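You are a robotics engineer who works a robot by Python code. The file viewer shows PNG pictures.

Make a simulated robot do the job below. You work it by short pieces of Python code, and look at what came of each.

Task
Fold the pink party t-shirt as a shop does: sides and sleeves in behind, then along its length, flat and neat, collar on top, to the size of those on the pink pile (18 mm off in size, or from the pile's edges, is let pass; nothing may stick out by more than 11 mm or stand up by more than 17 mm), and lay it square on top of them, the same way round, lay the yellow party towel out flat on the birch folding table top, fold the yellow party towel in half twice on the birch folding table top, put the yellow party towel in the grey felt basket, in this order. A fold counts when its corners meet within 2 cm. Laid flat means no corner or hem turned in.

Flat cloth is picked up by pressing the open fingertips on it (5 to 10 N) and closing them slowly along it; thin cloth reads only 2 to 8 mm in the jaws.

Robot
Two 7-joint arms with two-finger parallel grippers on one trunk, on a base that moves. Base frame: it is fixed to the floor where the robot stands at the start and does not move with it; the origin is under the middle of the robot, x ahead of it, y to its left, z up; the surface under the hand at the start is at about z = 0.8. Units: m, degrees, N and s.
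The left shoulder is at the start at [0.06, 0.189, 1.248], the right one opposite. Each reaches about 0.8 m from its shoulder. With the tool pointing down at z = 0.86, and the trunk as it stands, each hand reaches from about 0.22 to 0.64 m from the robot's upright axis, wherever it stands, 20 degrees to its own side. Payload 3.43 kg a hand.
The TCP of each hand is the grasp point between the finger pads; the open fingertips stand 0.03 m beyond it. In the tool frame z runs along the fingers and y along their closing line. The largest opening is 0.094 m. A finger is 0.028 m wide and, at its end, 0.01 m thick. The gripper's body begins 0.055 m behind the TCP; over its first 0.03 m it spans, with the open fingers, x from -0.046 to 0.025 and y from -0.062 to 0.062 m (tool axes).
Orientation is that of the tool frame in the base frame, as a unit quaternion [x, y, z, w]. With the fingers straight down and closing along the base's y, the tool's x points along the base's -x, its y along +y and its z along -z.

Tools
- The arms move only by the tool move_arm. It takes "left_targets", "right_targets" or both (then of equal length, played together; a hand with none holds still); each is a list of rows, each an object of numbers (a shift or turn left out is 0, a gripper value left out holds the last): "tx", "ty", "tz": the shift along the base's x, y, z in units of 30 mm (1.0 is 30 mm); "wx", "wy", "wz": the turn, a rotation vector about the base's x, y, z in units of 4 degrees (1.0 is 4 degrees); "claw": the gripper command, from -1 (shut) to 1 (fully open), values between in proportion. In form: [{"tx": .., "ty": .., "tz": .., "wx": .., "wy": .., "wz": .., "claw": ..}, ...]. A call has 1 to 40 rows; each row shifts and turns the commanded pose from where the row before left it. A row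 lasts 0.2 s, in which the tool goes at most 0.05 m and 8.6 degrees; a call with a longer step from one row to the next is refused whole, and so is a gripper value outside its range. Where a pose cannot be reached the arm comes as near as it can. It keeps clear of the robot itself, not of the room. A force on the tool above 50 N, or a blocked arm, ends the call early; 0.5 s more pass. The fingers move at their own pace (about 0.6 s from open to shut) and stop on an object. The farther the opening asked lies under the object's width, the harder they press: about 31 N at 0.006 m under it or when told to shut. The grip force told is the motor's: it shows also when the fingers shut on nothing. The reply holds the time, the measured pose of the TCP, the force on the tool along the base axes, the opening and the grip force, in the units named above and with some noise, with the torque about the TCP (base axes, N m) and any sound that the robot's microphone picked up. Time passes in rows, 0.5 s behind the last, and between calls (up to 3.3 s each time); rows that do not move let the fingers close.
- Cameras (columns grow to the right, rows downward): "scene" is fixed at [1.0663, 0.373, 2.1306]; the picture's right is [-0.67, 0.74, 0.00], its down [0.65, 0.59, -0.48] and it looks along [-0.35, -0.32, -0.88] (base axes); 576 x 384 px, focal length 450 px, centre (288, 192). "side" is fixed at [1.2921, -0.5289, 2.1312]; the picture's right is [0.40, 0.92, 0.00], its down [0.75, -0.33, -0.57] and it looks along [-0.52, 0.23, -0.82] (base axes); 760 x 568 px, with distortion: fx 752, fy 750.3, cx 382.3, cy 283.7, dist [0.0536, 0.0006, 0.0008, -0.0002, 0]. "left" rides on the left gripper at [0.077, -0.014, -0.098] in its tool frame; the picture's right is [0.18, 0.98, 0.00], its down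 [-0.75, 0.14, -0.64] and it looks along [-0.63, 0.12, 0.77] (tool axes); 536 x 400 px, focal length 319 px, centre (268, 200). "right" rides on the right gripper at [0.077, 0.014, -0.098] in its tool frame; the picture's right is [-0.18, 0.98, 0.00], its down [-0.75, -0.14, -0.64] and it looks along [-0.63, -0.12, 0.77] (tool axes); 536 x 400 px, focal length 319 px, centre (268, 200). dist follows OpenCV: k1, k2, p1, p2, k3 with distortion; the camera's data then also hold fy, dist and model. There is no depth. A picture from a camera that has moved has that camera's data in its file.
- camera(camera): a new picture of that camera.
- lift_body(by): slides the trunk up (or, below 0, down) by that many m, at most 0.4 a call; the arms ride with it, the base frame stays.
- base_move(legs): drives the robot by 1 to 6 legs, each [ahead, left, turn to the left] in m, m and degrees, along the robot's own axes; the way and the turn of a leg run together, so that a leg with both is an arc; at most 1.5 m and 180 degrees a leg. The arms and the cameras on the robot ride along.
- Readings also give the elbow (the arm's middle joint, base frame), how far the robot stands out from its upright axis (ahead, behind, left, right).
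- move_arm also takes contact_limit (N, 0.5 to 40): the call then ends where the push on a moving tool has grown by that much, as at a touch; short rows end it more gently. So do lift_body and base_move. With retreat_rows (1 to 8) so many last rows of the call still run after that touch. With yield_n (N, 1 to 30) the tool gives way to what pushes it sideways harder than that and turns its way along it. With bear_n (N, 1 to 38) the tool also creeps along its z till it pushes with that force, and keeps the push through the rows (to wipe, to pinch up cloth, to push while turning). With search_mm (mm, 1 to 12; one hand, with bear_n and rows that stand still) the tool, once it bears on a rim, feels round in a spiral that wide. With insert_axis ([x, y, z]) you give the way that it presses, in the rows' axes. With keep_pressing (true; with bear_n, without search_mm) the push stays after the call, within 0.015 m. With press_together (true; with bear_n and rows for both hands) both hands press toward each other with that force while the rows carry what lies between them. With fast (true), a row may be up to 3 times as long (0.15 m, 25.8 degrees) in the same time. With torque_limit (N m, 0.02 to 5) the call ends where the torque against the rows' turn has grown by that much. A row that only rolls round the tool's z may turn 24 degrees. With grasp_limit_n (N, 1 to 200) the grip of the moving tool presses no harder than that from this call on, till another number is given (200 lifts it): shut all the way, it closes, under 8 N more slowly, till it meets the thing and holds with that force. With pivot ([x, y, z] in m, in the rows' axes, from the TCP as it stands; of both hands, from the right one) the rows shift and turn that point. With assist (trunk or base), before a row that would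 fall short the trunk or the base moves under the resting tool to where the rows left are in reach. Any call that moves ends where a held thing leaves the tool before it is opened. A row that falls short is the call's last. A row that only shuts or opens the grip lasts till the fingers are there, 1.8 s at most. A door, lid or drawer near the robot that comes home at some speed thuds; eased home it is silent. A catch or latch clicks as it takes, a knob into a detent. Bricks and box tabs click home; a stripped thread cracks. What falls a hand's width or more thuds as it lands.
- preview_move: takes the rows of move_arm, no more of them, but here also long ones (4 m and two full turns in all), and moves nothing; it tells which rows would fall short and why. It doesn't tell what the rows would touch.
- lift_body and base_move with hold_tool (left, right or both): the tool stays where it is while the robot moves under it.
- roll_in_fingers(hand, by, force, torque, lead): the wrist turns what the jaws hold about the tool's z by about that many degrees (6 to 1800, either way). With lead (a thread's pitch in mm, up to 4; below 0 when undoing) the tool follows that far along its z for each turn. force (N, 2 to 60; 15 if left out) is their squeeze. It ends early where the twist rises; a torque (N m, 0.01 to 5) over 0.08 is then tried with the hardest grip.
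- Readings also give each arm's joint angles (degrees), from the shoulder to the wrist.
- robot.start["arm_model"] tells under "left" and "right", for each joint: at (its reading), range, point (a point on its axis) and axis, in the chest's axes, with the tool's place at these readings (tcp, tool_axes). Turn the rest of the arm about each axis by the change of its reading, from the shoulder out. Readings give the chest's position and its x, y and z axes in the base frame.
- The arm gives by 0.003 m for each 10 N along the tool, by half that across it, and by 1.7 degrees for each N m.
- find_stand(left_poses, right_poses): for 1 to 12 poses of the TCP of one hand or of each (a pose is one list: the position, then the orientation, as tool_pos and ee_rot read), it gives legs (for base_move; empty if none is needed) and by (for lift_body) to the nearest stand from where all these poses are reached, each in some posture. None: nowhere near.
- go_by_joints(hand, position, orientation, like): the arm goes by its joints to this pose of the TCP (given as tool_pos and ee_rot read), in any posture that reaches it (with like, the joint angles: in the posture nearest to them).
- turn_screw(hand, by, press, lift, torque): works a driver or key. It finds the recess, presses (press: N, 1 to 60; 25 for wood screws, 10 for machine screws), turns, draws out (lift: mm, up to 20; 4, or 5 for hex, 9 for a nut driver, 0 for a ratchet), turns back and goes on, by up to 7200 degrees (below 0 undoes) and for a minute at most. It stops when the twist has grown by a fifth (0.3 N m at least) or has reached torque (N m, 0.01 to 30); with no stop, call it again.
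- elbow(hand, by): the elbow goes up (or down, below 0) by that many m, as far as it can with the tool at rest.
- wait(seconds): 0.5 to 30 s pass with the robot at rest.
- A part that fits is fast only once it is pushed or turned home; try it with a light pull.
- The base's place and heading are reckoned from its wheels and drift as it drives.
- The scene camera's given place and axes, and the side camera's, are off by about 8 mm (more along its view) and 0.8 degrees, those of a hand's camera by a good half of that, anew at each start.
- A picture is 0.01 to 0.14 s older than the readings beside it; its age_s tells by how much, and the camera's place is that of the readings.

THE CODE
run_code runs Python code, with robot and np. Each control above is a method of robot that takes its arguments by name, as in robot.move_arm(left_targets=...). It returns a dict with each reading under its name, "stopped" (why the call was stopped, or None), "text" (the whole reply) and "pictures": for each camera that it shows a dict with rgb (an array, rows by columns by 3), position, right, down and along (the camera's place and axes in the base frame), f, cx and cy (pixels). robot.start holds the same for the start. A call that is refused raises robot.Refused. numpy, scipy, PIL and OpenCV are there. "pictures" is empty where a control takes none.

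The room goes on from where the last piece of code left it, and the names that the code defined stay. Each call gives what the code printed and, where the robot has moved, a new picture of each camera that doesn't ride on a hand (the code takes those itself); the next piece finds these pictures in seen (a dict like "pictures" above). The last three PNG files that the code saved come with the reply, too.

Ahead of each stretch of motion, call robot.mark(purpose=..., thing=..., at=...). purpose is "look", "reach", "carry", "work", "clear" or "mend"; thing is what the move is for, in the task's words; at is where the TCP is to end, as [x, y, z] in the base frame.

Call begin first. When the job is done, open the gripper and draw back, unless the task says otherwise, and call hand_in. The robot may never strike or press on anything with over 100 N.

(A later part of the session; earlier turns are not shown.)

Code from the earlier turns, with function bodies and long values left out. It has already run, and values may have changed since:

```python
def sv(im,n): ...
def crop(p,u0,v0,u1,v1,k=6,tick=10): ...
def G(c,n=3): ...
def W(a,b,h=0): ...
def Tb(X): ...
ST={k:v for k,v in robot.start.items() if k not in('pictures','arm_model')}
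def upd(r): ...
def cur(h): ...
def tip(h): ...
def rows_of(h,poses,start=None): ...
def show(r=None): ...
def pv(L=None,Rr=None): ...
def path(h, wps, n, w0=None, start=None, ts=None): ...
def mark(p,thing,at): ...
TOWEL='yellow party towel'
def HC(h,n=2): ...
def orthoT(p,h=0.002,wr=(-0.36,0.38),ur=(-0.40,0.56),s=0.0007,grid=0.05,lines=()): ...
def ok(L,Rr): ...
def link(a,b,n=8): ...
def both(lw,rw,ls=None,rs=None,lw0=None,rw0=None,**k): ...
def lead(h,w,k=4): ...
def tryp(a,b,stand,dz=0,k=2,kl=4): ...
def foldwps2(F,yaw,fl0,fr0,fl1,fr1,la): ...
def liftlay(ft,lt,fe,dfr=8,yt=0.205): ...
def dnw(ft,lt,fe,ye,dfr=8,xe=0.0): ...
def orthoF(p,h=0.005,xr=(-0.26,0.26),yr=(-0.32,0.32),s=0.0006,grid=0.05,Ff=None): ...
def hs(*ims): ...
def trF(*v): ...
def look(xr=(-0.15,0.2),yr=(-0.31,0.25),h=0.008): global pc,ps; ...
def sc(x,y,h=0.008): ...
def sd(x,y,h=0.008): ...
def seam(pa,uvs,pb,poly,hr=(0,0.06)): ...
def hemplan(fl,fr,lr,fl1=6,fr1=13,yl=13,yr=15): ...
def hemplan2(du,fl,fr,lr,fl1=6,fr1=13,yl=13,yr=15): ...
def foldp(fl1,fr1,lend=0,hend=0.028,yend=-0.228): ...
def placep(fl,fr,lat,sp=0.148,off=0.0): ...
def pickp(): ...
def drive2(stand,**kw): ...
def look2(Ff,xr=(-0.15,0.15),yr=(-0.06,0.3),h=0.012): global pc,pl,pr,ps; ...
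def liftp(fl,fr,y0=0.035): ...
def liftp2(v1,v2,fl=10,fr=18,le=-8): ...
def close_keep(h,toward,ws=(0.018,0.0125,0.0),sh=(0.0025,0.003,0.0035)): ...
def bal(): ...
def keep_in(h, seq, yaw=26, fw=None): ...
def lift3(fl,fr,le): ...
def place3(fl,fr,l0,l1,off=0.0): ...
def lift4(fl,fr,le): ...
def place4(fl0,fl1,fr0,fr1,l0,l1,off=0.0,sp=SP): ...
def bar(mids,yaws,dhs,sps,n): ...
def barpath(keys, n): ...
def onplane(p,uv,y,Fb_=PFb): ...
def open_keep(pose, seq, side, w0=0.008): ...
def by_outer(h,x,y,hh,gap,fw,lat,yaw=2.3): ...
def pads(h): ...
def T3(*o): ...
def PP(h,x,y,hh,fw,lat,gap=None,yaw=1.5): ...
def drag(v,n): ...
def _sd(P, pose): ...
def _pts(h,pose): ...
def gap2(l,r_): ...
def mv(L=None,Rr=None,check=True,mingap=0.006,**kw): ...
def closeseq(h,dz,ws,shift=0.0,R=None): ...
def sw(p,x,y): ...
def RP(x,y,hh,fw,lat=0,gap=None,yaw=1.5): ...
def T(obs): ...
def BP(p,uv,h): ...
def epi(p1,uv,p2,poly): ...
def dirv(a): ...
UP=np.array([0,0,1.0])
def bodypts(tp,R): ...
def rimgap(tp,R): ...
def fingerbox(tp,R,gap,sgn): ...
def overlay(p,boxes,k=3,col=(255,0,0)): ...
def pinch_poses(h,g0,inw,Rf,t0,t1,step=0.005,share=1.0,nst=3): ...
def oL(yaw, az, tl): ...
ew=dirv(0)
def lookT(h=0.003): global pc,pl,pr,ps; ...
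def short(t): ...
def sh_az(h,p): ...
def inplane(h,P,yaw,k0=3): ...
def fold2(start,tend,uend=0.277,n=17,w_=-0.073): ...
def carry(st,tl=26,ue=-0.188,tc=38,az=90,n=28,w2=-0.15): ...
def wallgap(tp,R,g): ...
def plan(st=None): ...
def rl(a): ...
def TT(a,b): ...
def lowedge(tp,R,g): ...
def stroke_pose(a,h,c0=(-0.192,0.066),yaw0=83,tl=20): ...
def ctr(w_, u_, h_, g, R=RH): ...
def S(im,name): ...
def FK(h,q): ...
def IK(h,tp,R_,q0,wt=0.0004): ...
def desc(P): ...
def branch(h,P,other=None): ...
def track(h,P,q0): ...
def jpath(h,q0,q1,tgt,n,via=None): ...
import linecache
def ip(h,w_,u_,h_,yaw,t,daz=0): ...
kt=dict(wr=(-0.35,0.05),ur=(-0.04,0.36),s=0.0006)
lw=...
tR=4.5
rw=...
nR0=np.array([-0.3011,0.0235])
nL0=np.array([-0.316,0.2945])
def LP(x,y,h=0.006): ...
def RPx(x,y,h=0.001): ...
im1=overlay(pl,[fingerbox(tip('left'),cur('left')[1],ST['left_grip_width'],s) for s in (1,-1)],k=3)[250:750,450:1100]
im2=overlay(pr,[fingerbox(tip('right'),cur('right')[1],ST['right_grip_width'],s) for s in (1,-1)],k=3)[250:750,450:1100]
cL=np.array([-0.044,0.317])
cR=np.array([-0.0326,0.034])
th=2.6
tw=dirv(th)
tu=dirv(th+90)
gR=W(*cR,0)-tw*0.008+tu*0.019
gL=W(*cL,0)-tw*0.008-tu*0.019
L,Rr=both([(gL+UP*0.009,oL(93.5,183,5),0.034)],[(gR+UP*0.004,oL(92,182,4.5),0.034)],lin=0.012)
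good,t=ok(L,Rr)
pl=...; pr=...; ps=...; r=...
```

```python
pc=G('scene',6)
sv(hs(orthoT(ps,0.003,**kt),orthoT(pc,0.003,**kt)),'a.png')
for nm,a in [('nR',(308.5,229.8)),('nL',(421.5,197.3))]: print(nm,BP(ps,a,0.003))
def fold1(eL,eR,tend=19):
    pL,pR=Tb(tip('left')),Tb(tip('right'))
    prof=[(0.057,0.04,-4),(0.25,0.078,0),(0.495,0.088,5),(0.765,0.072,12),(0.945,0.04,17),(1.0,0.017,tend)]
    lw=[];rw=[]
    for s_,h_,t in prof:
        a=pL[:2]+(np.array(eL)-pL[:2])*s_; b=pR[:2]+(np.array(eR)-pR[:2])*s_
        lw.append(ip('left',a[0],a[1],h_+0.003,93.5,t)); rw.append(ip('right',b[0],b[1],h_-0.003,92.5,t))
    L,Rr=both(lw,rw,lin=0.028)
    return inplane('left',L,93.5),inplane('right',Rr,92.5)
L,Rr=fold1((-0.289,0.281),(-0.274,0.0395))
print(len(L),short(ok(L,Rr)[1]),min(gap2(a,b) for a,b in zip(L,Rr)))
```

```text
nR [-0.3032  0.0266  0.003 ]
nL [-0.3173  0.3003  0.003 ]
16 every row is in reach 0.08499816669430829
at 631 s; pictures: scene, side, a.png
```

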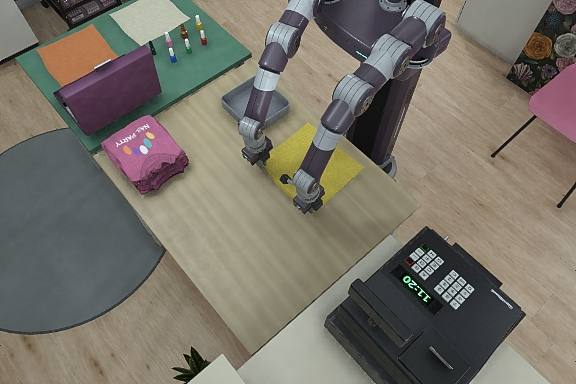

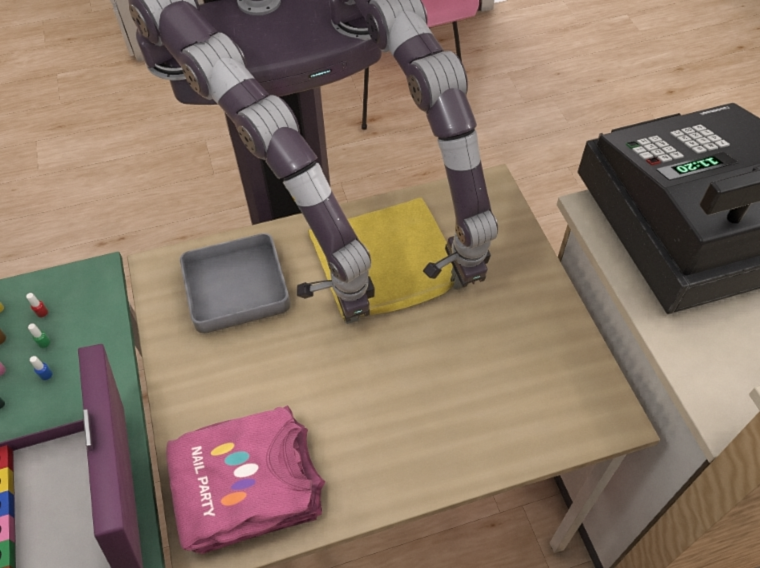

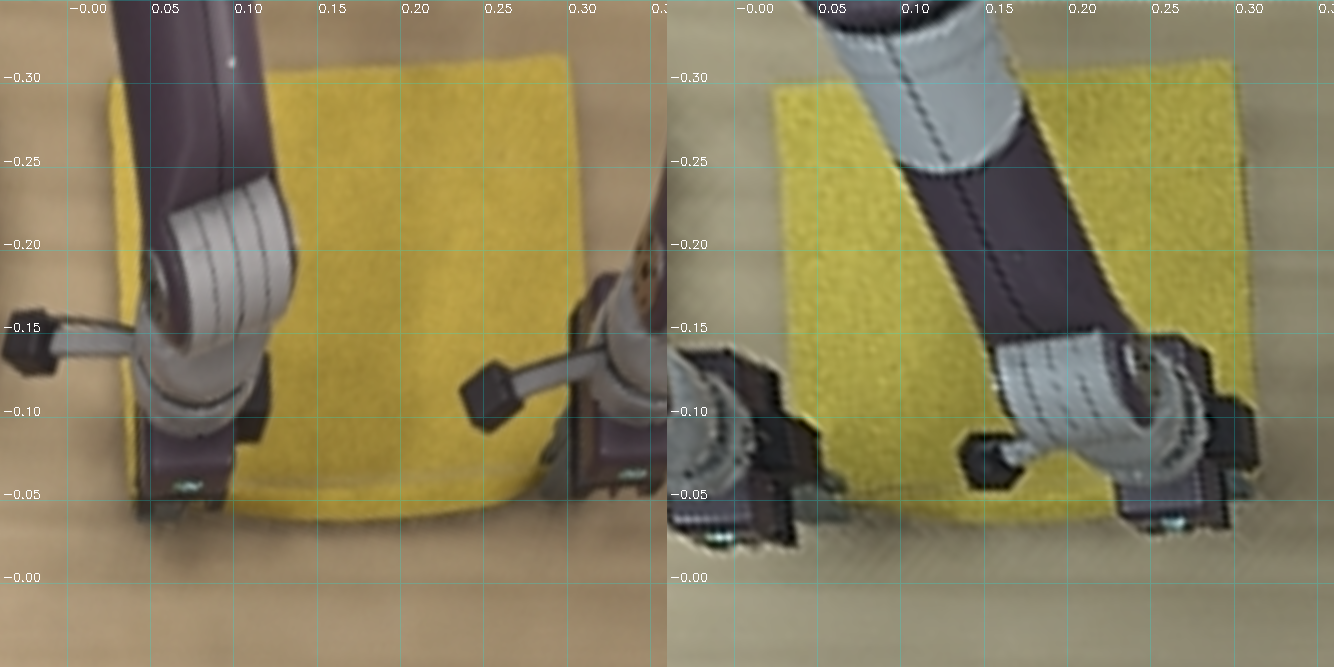

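```python
L,Rr=fold1((-0.286,0.283),(-0.276,0.039))
good,t=ok(L,Rr); print(len(L),short(t))
if good:
    mark('work',TOWEL,Rr[-1][0])
    r=mv(L,Rr); print(r['stopped'])
    kt=dict(wr=(-0.36,-0.10),ur=(-0.02,0.34),s=0.0005)
    lookT(0.005)
```

```text
16 every row is in reach
left tip [-0.2884  0.2829  0.0156] F [0.8, 0.0, -0.7] w 0.0048 gf 18.4 J [12.5, 64.6, 32.7, 119.1, 0.2, -55.2, 80.4]
right tip [-0.2777  0.0391  0.0117] F [0.3, 0.6, 0.9] w 0.0046 gf 20.0 J [-37.8, 67.0, 21.2, 115.9, -0.3, -42.7, -53.5]
t 635.3 base [-0.0264, -0.2237, -6.0] chest [-0.0262, -0.2242, 1.2657]
None
at 635 s; pictures: scene, side, a.png, b.png
```

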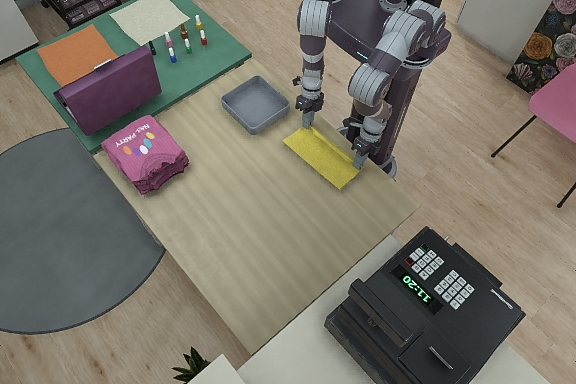

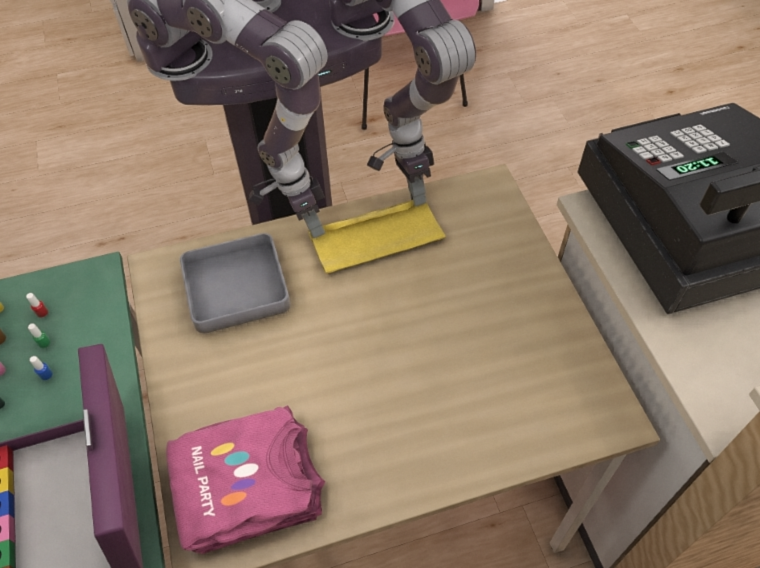

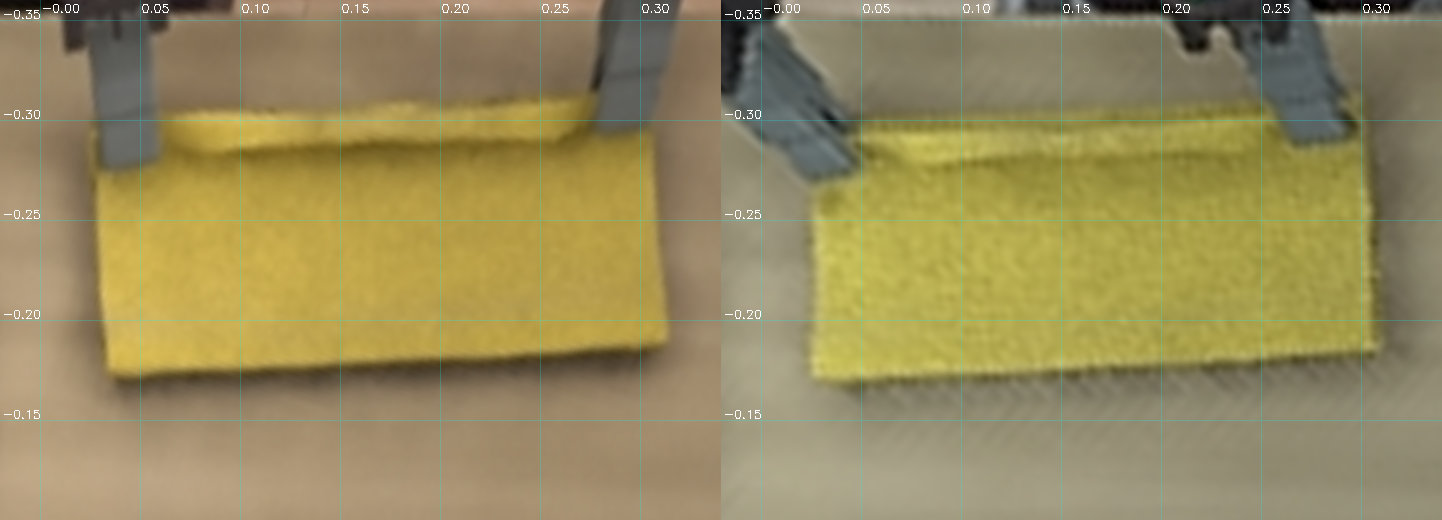

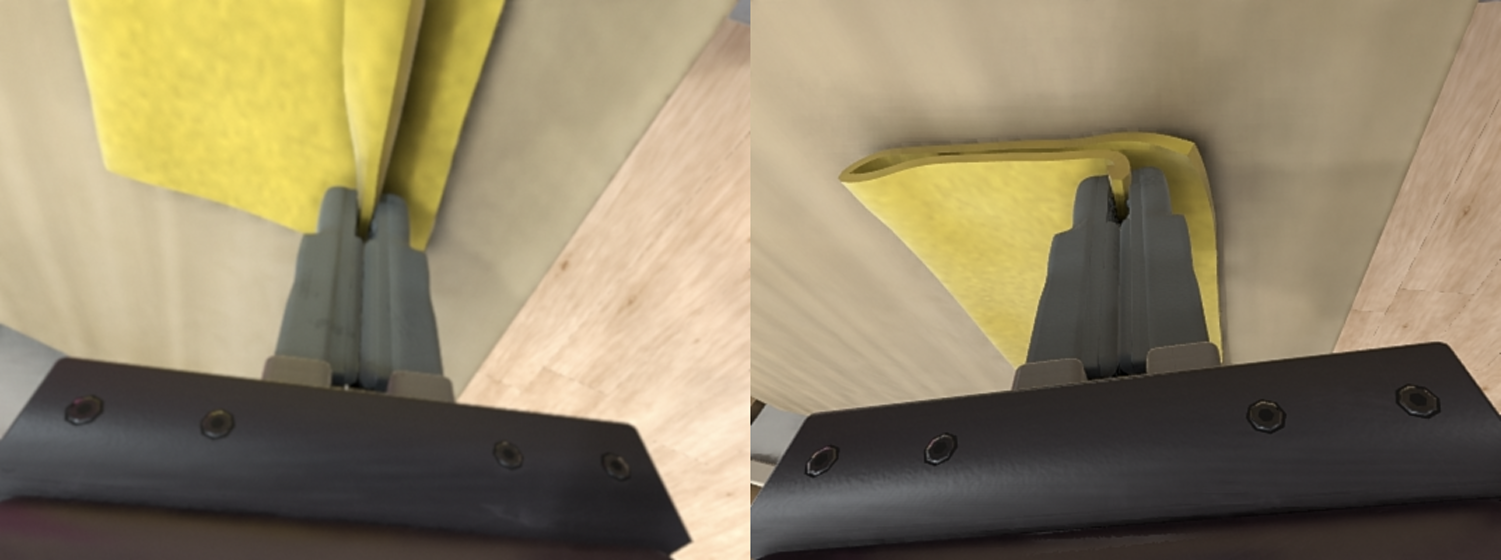

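```python
pL,pR=tip('left'),tip('right')
seq=[(0.000,0.003,0.014),(0.003,0.006,0.026),(0.009,0.010,0.036),(0.014,0.018,0.04),(0.015,0.028,0.04)]
tls=[19,18,16,14,13]
L=[(pL-ew*a+UP*b,oL(93.5,sh_az('left',pL),t),c) for (a,b,c),t in zip(seq,tls)]; Rr=[(pR-ew*a+UP*b,oL(92.5,sh_az('right',pR),t),c) for (a,b,c),t in zip(seq,tls)]
good,t=ok(L,Rr); print(short(t))
if good:
    mark('clear',TOWEL,Rr[-1][0])
    r=mv(L,Rr); print(r['stopped'])
    lookT(0.005)
```

```text
every row is in reach
left tip [-0.3033  0.2823  0.0442] F [0.7, 0.4, -1.0] w 0.0398 gf 0.0 J [13.8, 58.0, 30.7, 125.5, -0.4, -47.3, 79.3]
right tip [-0.2924  0.0382  0.0393] F [0.2, 0.9, 0.7] w 0.0396 gf 0.0 J [-40.2, 60.9, 19.7, 120.8, 1.3, -34.9, -53.0]
t 636.7 base [-0.0264, -0.2237, -6.0] chest [-0.0265, -0.2245, 1.2657]
None
at 637 s; pictures: scene, side, a.png, b.png
```

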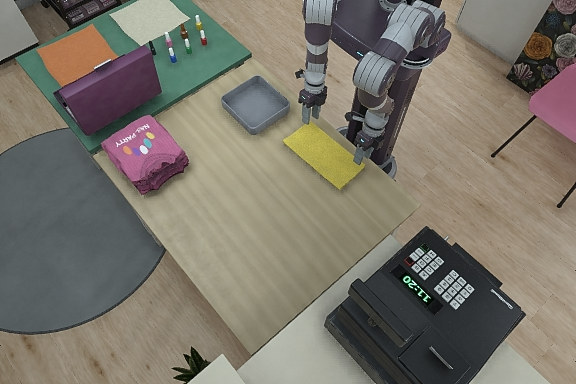

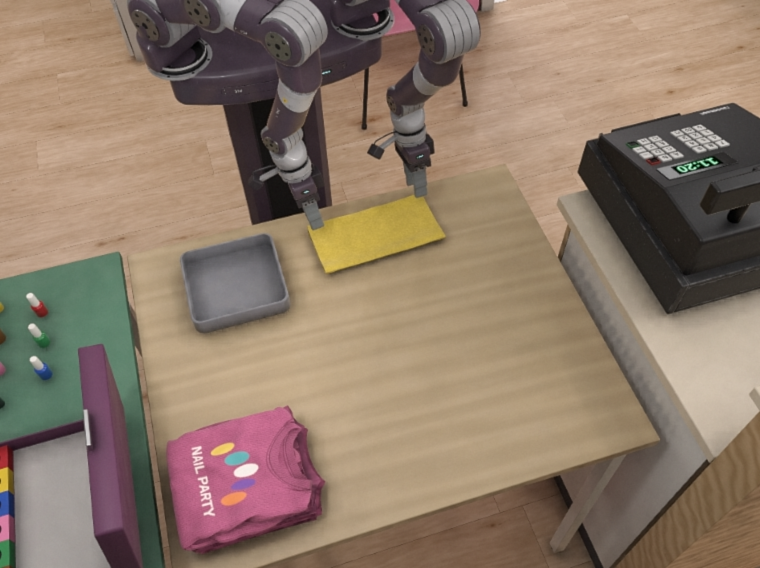

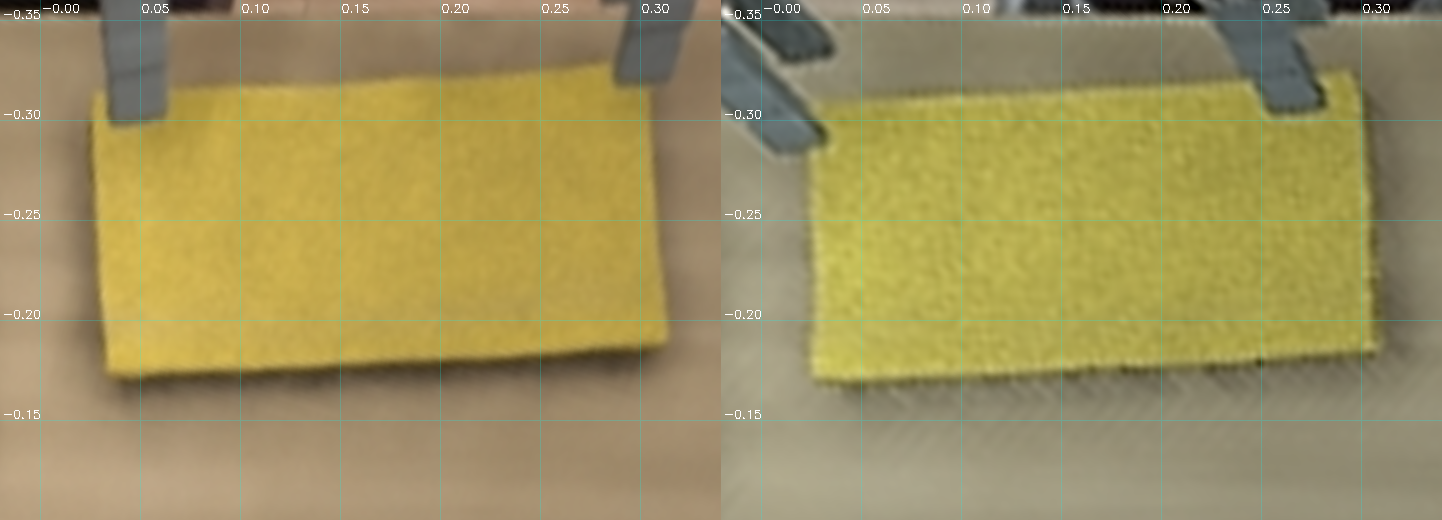

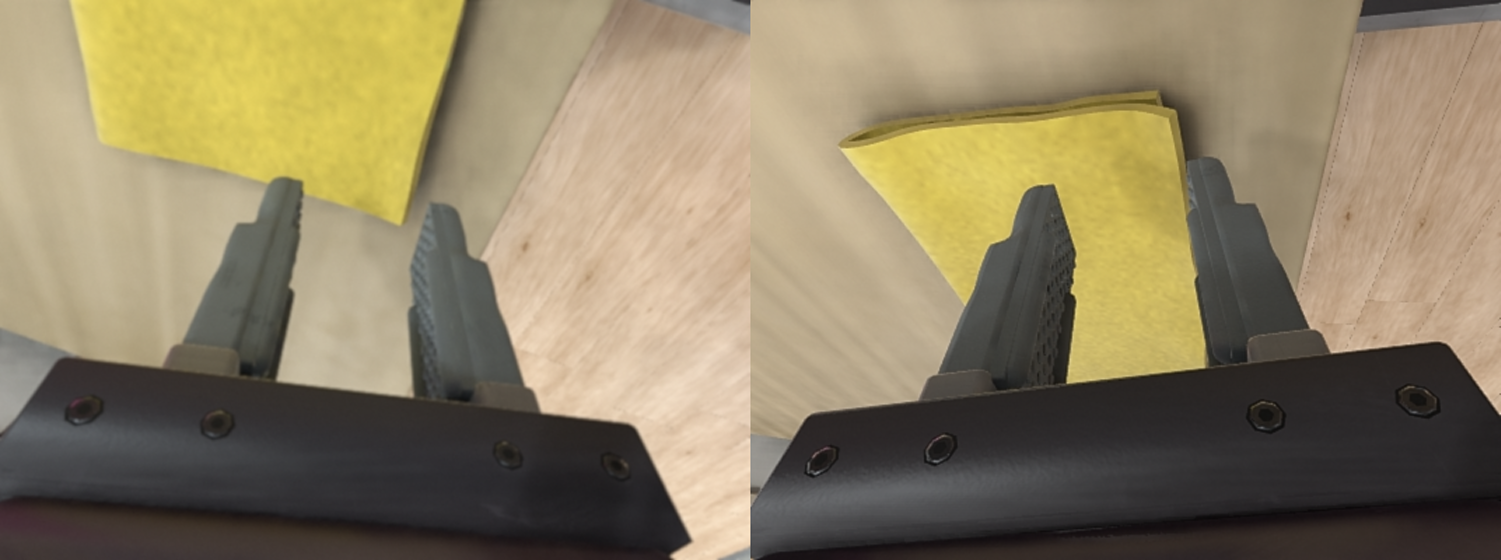

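```python
def LP(x,y,h=0.006): return BP(pl,(x/1.4+1,y/1.4+4),h)
print('R bottom',RPx(1158,96,-0.001),'R top',RPx(1172,112,0.006),'R fold',RPx(838,146,0.006),'R mid',RPx(1000,110,0.0),RPx(1000,119,0.004))
print('L top',LP(403,224,0.011),'L fold',LP(100,143,0.013),'L mid',LP(250,178,0.011))
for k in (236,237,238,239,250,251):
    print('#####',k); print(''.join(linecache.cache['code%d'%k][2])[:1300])
sv(np.array(crop(pr,40,50,330,130,5)),'a.png')
```

```text
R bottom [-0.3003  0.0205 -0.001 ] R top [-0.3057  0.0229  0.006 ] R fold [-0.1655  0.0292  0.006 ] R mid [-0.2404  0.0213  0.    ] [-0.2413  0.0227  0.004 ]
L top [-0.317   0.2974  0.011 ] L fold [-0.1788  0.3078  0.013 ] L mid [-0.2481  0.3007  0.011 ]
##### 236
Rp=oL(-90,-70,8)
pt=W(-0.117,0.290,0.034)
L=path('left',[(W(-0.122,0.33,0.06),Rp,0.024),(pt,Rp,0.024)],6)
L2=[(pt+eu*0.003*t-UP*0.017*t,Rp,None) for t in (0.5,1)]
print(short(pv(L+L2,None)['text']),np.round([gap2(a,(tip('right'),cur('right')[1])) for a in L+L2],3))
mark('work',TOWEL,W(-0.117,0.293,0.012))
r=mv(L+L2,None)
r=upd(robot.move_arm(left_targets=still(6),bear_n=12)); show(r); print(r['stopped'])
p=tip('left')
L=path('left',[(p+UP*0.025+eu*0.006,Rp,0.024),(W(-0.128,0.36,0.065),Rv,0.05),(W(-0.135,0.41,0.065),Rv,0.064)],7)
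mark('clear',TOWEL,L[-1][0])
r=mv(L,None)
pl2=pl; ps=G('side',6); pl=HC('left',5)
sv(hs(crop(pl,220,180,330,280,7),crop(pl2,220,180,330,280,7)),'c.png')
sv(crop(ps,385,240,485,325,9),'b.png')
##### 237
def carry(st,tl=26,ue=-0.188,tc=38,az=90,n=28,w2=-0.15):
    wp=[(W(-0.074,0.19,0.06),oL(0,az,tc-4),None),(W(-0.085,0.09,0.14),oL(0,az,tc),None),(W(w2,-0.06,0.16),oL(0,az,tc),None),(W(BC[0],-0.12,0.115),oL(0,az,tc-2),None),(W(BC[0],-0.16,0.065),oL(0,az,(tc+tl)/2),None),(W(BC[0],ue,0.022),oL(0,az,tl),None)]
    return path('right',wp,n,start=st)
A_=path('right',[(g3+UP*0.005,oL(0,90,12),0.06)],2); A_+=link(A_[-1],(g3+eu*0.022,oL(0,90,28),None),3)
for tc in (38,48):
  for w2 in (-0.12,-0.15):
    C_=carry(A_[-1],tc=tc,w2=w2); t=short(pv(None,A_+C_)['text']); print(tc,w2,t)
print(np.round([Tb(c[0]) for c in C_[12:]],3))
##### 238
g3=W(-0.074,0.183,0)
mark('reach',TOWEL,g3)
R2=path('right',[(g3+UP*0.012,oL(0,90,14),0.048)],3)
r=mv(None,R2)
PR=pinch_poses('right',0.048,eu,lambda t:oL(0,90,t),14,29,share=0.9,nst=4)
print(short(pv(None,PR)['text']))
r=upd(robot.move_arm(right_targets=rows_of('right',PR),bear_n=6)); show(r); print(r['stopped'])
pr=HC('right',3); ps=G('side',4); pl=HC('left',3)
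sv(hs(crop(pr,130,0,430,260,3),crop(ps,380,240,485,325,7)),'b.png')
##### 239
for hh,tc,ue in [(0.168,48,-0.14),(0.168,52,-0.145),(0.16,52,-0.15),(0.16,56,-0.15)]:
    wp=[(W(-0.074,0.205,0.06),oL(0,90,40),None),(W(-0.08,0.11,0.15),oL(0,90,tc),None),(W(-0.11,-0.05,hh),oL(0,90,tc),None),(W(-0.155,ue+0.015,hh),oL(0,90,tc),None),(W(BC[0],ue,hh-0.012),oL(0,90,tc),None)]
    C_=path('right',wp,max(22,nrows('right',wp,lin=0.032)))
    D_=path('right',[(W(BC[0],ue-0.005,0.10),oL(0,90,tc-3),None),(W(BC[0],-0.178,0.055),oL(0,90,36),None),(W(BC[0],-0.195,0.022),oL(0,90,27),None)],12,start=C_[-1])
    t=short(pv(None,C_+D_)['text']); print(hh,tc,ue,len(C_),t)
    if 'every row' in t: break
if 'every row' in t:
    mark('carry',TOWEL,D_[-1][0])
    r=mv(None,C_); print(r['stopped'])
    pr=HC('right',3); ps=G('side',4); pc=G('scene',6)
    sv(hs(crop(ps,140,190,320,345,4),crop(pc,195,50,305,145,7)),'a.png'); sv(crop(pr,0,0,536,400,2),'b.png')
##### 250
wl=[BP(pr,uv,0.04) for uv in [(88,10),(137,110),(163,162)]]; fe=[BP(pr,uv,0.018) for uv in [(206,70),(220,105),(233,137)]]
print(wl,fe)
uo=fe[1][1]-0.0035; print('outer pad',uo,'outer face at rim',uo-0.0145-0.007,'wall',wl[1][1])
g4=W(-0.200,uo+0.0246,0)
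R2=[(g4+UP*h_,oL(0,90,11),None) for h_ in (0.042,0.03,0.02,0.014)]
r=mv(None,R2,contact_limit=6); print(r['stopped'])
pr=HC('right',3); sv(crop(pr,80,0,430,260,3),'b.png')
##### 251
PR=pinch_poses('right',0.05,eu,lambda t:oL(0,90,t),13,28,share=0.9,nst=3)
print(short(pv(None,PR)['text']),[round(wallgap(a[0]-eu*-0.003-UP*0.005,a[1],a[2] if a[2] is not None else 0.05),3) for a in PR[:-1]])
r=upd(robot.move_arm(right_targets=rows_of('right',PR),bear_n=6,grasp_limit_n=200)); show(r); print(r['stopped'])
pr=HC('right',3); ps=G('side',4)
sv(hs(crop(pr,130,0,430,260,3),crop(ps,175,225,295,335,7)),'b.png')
at 637 s; pictures: a.png
```

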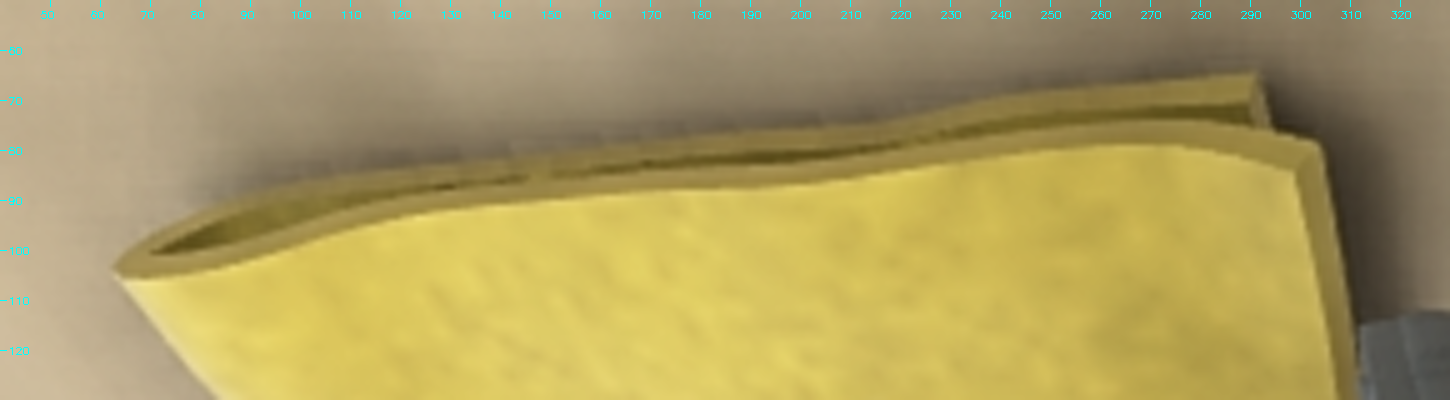

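```python
th=3.2; tw=dirv(th); tu=dirv(th+90)
hemL=W(-0.254,0.304,0)
g2=hemL-tu*0.006
lw=[(W(-0.28,0.292,0.06),oL(50,-25,10),0.038),(g2+UP*0.032,oL(th,th-90,10),0.036)]
rw=[(W(-0.27,-0.02,0.10),oL(50,40,10),0.045),(W(-0.235,-0.125,0.105),oL(th,th+80,14),0.046)]
L,Rr=both(lw,rw)
print(len(L),short(ok(L,Rr)[1]),min(gap2(a,b) for a,b in zip(L,Rr)),[round(Tb(a[0])[2],3) for a in Rr])
def fold2L(start,e,tend=20,n=17):
    p0=Tb(start[0])
    prof=[(0.07,0.04,-17),(0.28,0.078,-9),(0.52,0.088,0),(0.78,0.072,tend*0.5),(0.945,0.044,tend*0.85),(1.0,0.023,tend)]
    wp=[]
    for s_,h_,t in prof:
        a=p0[:2]+(np.array(e)-p0[:2])*s_; wp.append((W(a[0],a[1],h_+0.003),oL(th,th+90,t),None))
    return path('left',wp,n,start=start)
st=(g2-tu*0.014+UP*0.004,oL(th,th-90,25),None)
F_=link(L[-1],st,3)+fold2L(st,(-0.24,0.056))
print(short(ok(L+F_,Rr+[Rr[-1]]*len(F_))[1]),min(gap2(a,Rr[-1]) for a in F_))
print(track('left',L+F_,ST['left_joint angles']).round(0)[::4])
```

```text
17 every row is in reach 0.10074864464007505 [np.float64(0.044), np.float64(0.051), np.float64(0.06), np.float64(0.07), np.float64(0.08), np.float64(0.09), np.float64(0.097), np.float64(0.1), np.float64(0.101), np.float64(0.103), np.float64(0.103), np.float64(0.104), np.float64(0.105), np.float64(0.105), np.float64(0.105), np.float64(0.105), np.float64(0.105)]
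every row is in reach 0.018945940461188818
[[  14.   58.   30.  126.   -1.  -46.   77.    0.]
 [  18.   54.   28.  125.   -7.  -39.   59.    0.]
 [  21.   53.   25.  122.  -18.  -27.   38.    0.]
 [  22.   56.   23.  115.  -37.  -16.   30.    0.]
 [  22.   60.   21.  109.  -56.  -11.   36.    0.]
 [  29.   67.   20.  101.  -97.  -21.   69.    0.]
 [  16.   54.   21.  114.  -64.  -15.   49.    0.]
 [ -13.   48.   20.  119.   -2.   -6.   18.    0.]
 [ -35.   57.   16.  104.  136.  -15.  -99.    0.]
 [ -42.   69.   13.   90.  147.  -26. -103.    0.]]
at 637 s; pictures: scene, side
```

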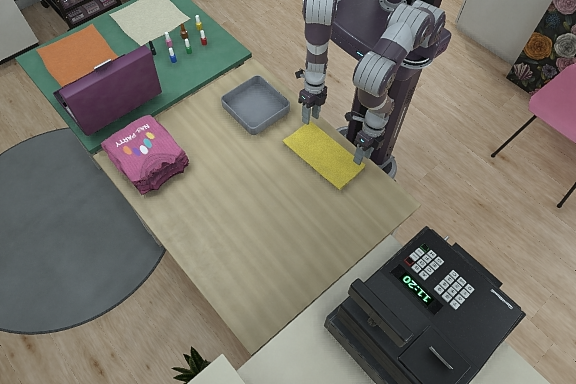

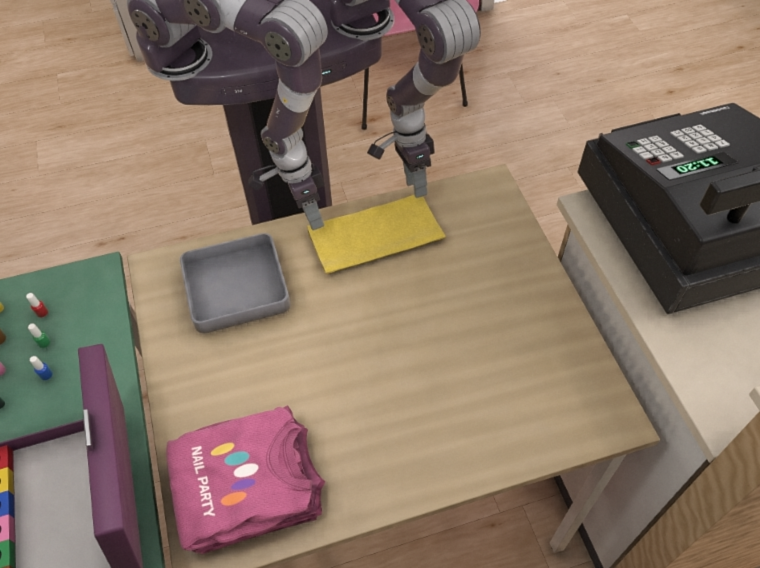

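```python
rw=[(W(-0.275,-0.02,0.10),oL(58,40,10),0.045),(W(-0.23,-0.19,0.11),oL(th,th+60,10),0.046)]
L,Rr=both(lw,rw)
good,t=ok(L,Rr); print(len(L),short(t),min(gap2(a,Rr[-1]) for a in F_))
if good:
    mark('reach',TOWEL,g2)
    r=mv(L,Rr); print(r['stopped'])
    lookT(0.007)
```

```text
17 every row is in reach 0.06734118582149647
left tip [-0.2528  0.2989  0.0325] F [0.0, 0.6, 0.0] w 0.0368 gf 0.1 J [22.2, 64.4, 14.2, 112.5, -51.0, -12.0, 30.6]
right tip [-0.2294 -0.1893  0.1096] F [-0.1, 0.4, 0.4] w 0.0456 gf 0.0 J [16.8, 54.1, 5.4, 129.2, -44.0, -14.5, 23.6]
t 641.0 base [-0.0264, -0.2237, -6.0] chest [-0.0256, -0.2253, 1.2726]
None
at 641 s; pictures: scene, side, a.png, b.png
```

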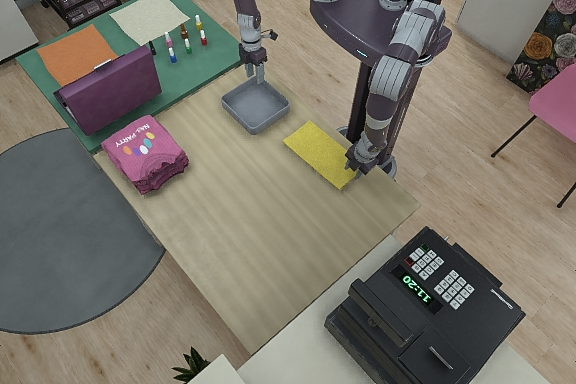

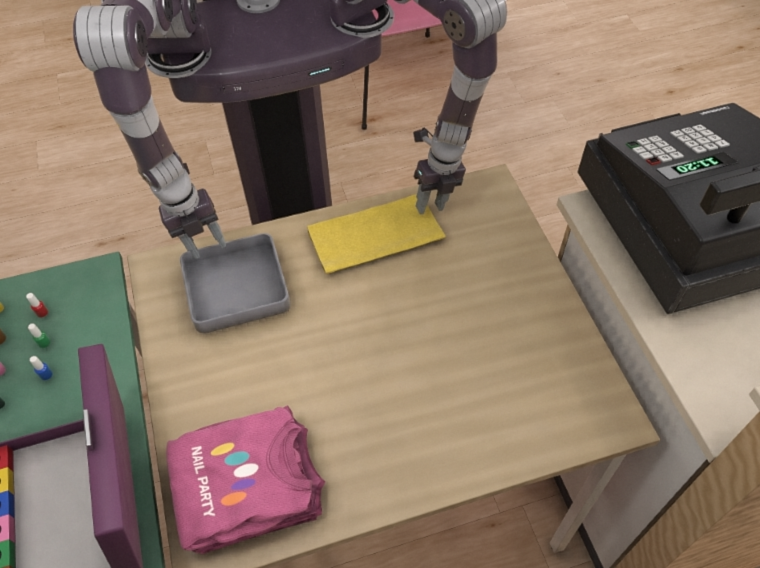

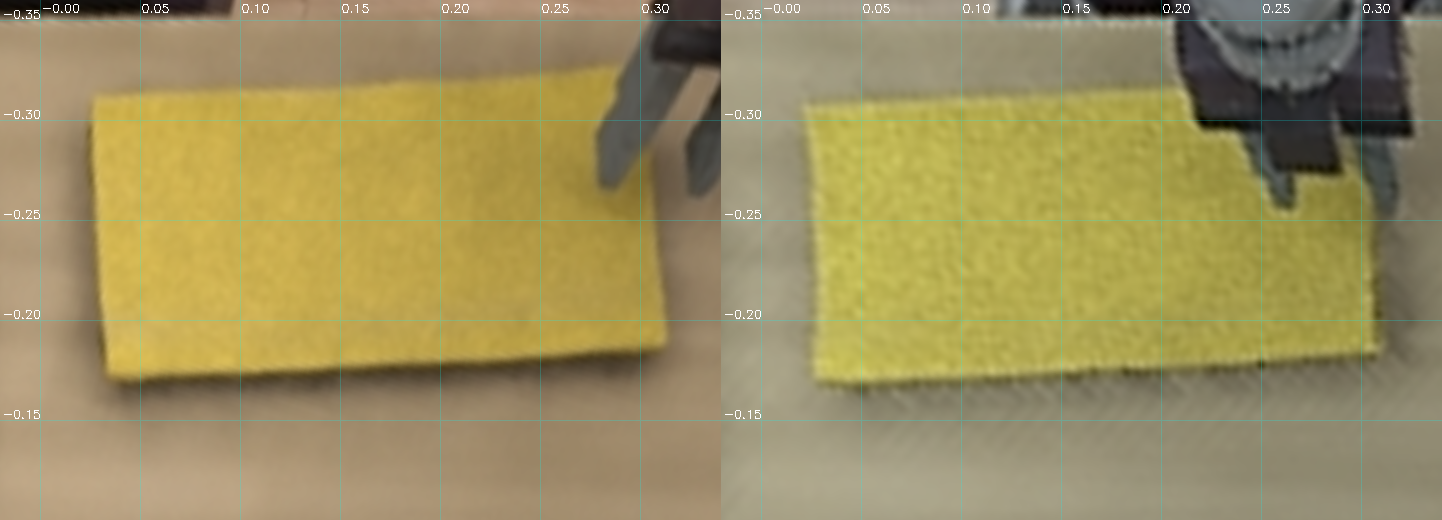

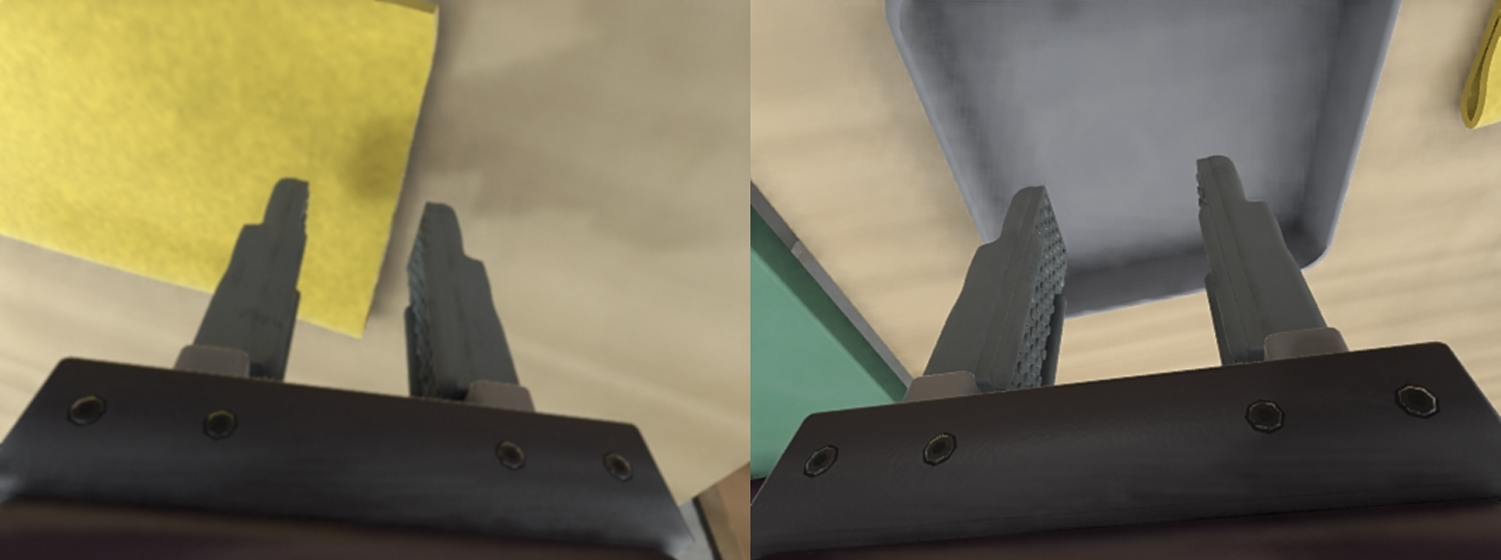

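```python
print('corner',LP(436,14,0.011),'mid',LP(403,175,0.010),LP(406,175,0.006),'fold',LP(363,337,0.013))
sv(overlay(pl,[fingerbox(g2+UP*0.007,cur('left')[1],0.036,s) for s in (1,-1)],k=3)[0:800,450:1150],'a.png')
sv(np.array(crop(pl,250,0,330,250,5)),'b.png')
```

```text
corner [-0.3155  0.3031  0.011 ] mid [-0.2633  0.3082  0.01  ] [-0.2617  0.3093  0.006 ] fold [-0.1775  0.3136  0.013 ]
at 641 s; pictures: a.png, b.png
```

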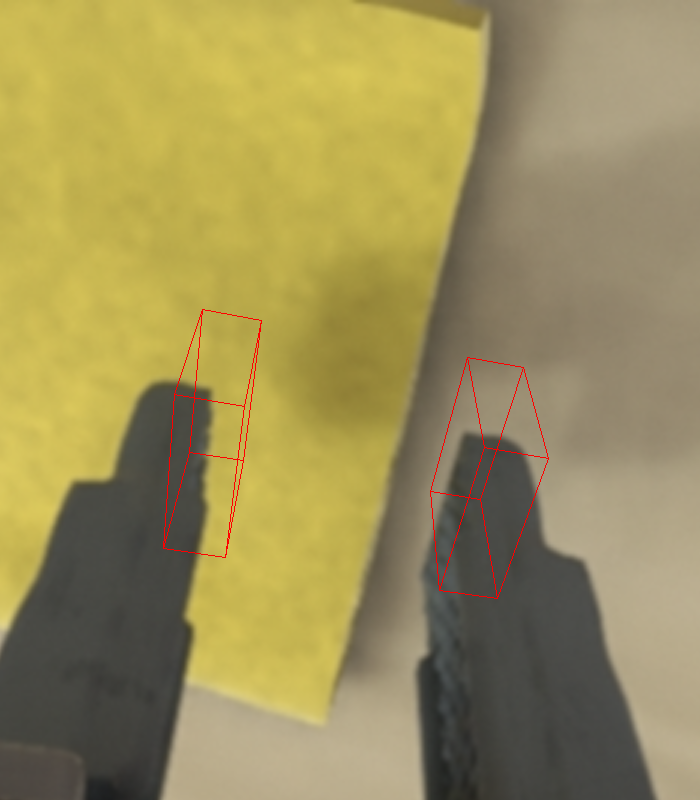

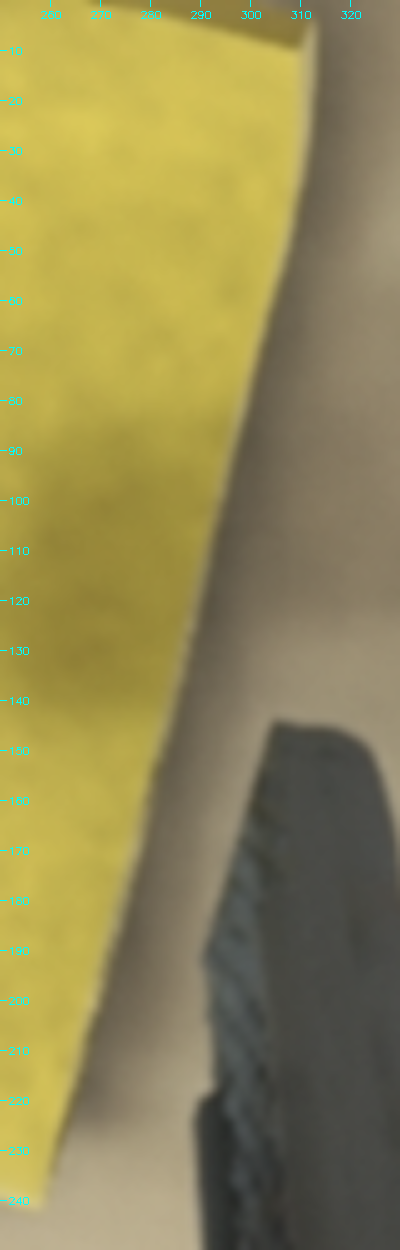

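```python
hemL=W(-0.252,0.3088,0); g2=hemL-tu*0.006
P=path('left',[(g2+UP*0.012,oL(th,th-90,8.5),0.036)],3)
mark('reach',TOWEL,g2)
r=mv(P,None)
PL=pinch_poses('left',0.036,-tu,lambda t:oL(th,th-90,t),8.5,19,share=0.85,nst=4)
print(short(pv(PL,None)['text']))
r=upd(robot.move_arm(left_targets=rows_of('left',PL),bear_n=7)); show(r); print(r['stopped'])
pl=HC('left',3); ps=G('side',4); pc=G('scene',4)
sv(np.array(crop(pl,130,0,400,260,3)),'b.png')
sv(hs(orthoT(ps,0.007,**kt),orthoT(pc,0.007,**kt)),'a.png')
```

```text
left tip [-0.2528  0.302   0.0119] F [0.0, 0.4, 0.1] w 0.0368 gf 0.0 J [22.2, 66.4, 17.5, 107.5, -45.7, -12.0, 25.4]
right tip [-0.2295 -0.1892  0.11  ] F [0.0, 0.3, 0.3] w 0.0456 gf 0.1 J [16.8, 54.0, 5.5, 129.3, -43.9, -14.6, 23.5]
t 642.0 base [-0.0264, -0.2237, -6.0] chest [-0.0255, -0.2251, 1.2726]
every row is in reach
left tip [-0.2521  0.2875  0.004 ] F [-0.2, 2.0, 5.9] w 0.005 gf 20.2 J [26.5, 77.3, 2.8, 111.4, -78.8, -17.4, 53.2]
right tip [-0.2298 -0.1894  0.1099] F [-0.2, 0.2, 0.7] w 0.0456 gf 0.1 J [16.8, 54.1, 5.4, 129.2, -44.0, -14.5, 23.6]
t 644.3 base [-0.0264, -0.2237, -6.0] chest [-0.0263, -0.2254, 1.2725]
None
at 644 s; pictures: scene, side, b.png, a.png
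```

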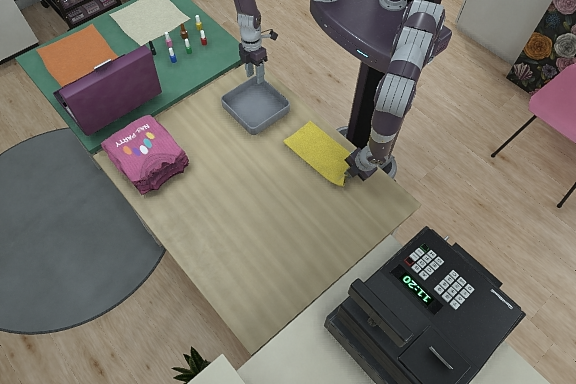

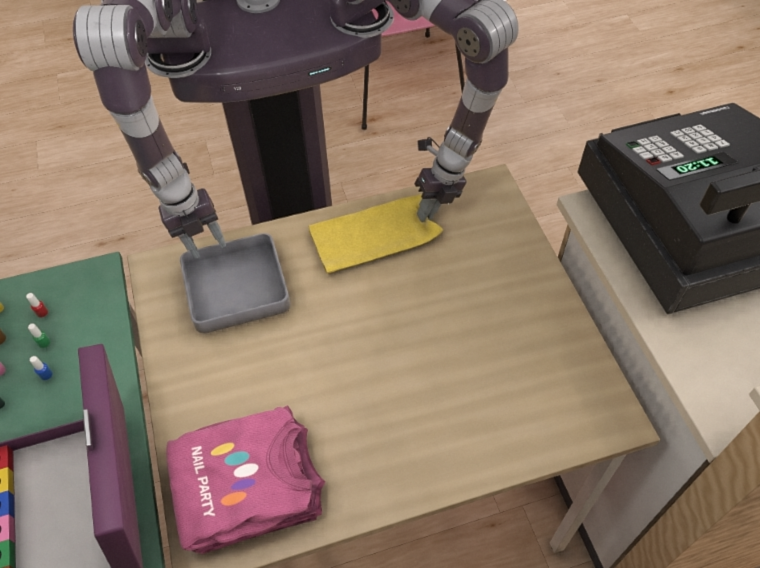

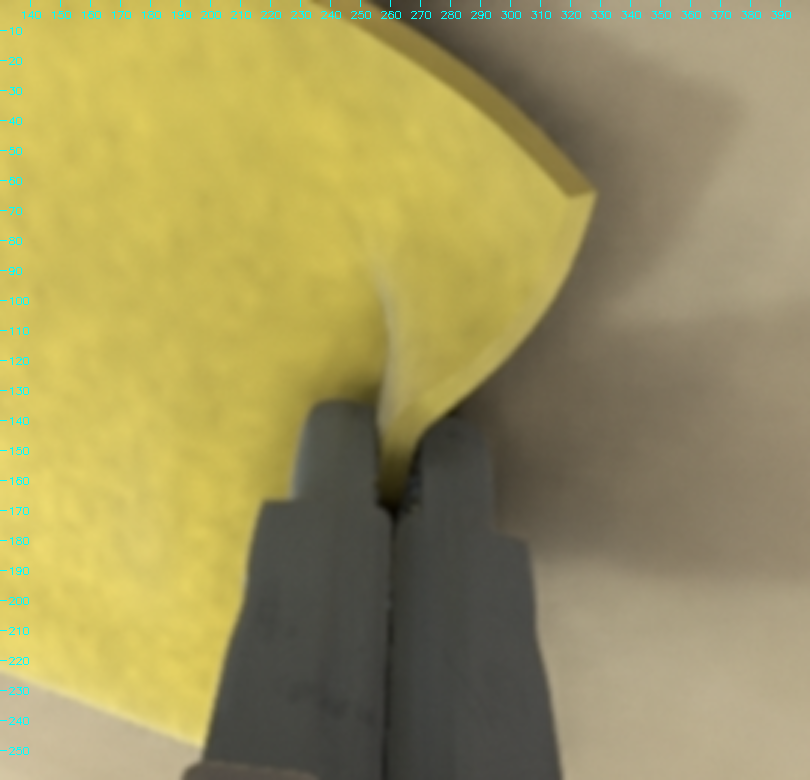

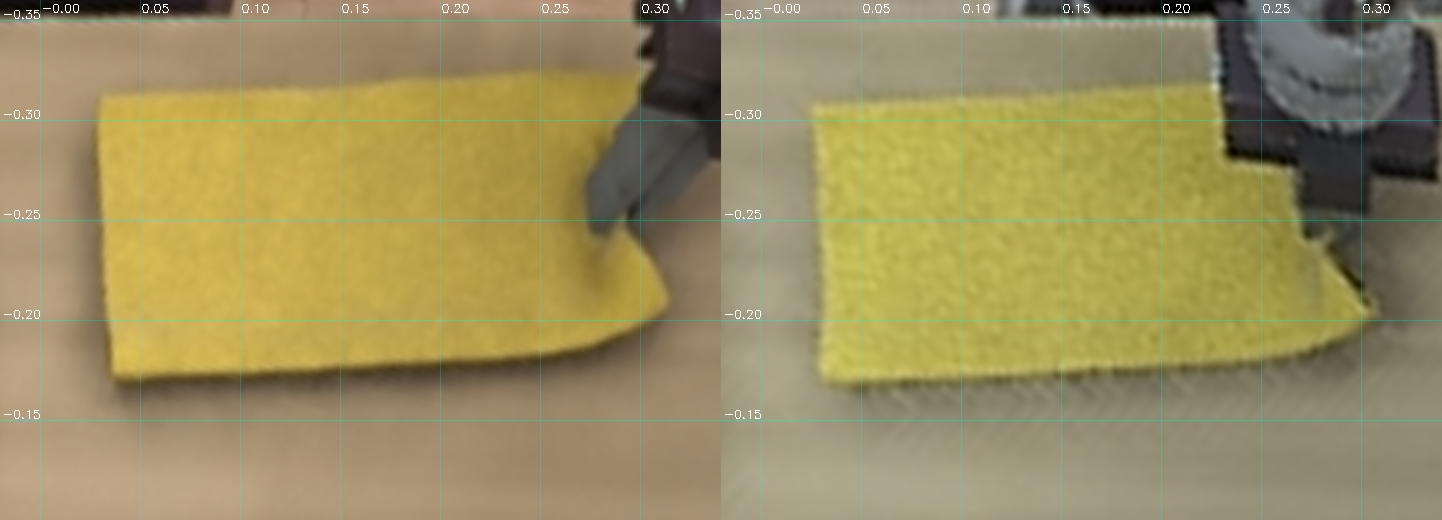

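```python
st=(tip('left'),cur('left')[1],None)
F_=fold2L(st,(-0.238,0.056))
print(short(pv(F_,None)['text'])); desc(F_[:8])
k=5
mark('work',TOWEL,F_[-1][0])
r=mv(F_[:k],None); print(r['stopped'])
pl=HC('left',3); ps=G('side',4); pc=G('scene',4)
sv(np.array(crop(pl,60,0,460,280,3,tick=20)),'b.png')
sv(hs(crop(ps,370,170,470,270,7),crop(pc,310,135,380,205,10)),'a.png')
```

```text
every row is in reach
[-0.252  0.285  0.013] tilt 18 az -87 camaz -177
[-0.252  0.28   0.026] tilt 18 az -87 camaz -177
[-0.251  0.274  0.039] tilt 17 az -87 camaz -177
[-0.251  0.264  0.053] tilt 15 az -87 camaz -177
[-0.25   0.249  0.067] tilt 13 az -87 camaz -177
[-0.249  0.23   0.078] tilt 10 az -87 camaz -177
[-0.247  0.21   0.084] tilt 7 az -87 camaz -177
[-0.246  0.188  0.089] tilt 3 az -87 camaz -177
left tip [-0.2502  0.2483  0.0649] F [0.1, 0.8, -0.3] w 0.0046 gf 18.8 J [14.7, 60.2, 11.5, 120.5, -52.8, -15.9, 39.4]
right tip [-0.2295 -0.1892  0.11  ] F [-0.2, 0.2, 0.6] w 0.0456 gf 0.0 J [16.8, 54.0, 5.5, 129.3, -43.9, -14.5, 23.5]
t 645.9 base [-0.0264, -0.2237, -6.0] chest [-0.0258, -0.2252, 1.2725]
None
at 646 s; pictures: scene, side, b.png, a.png
```

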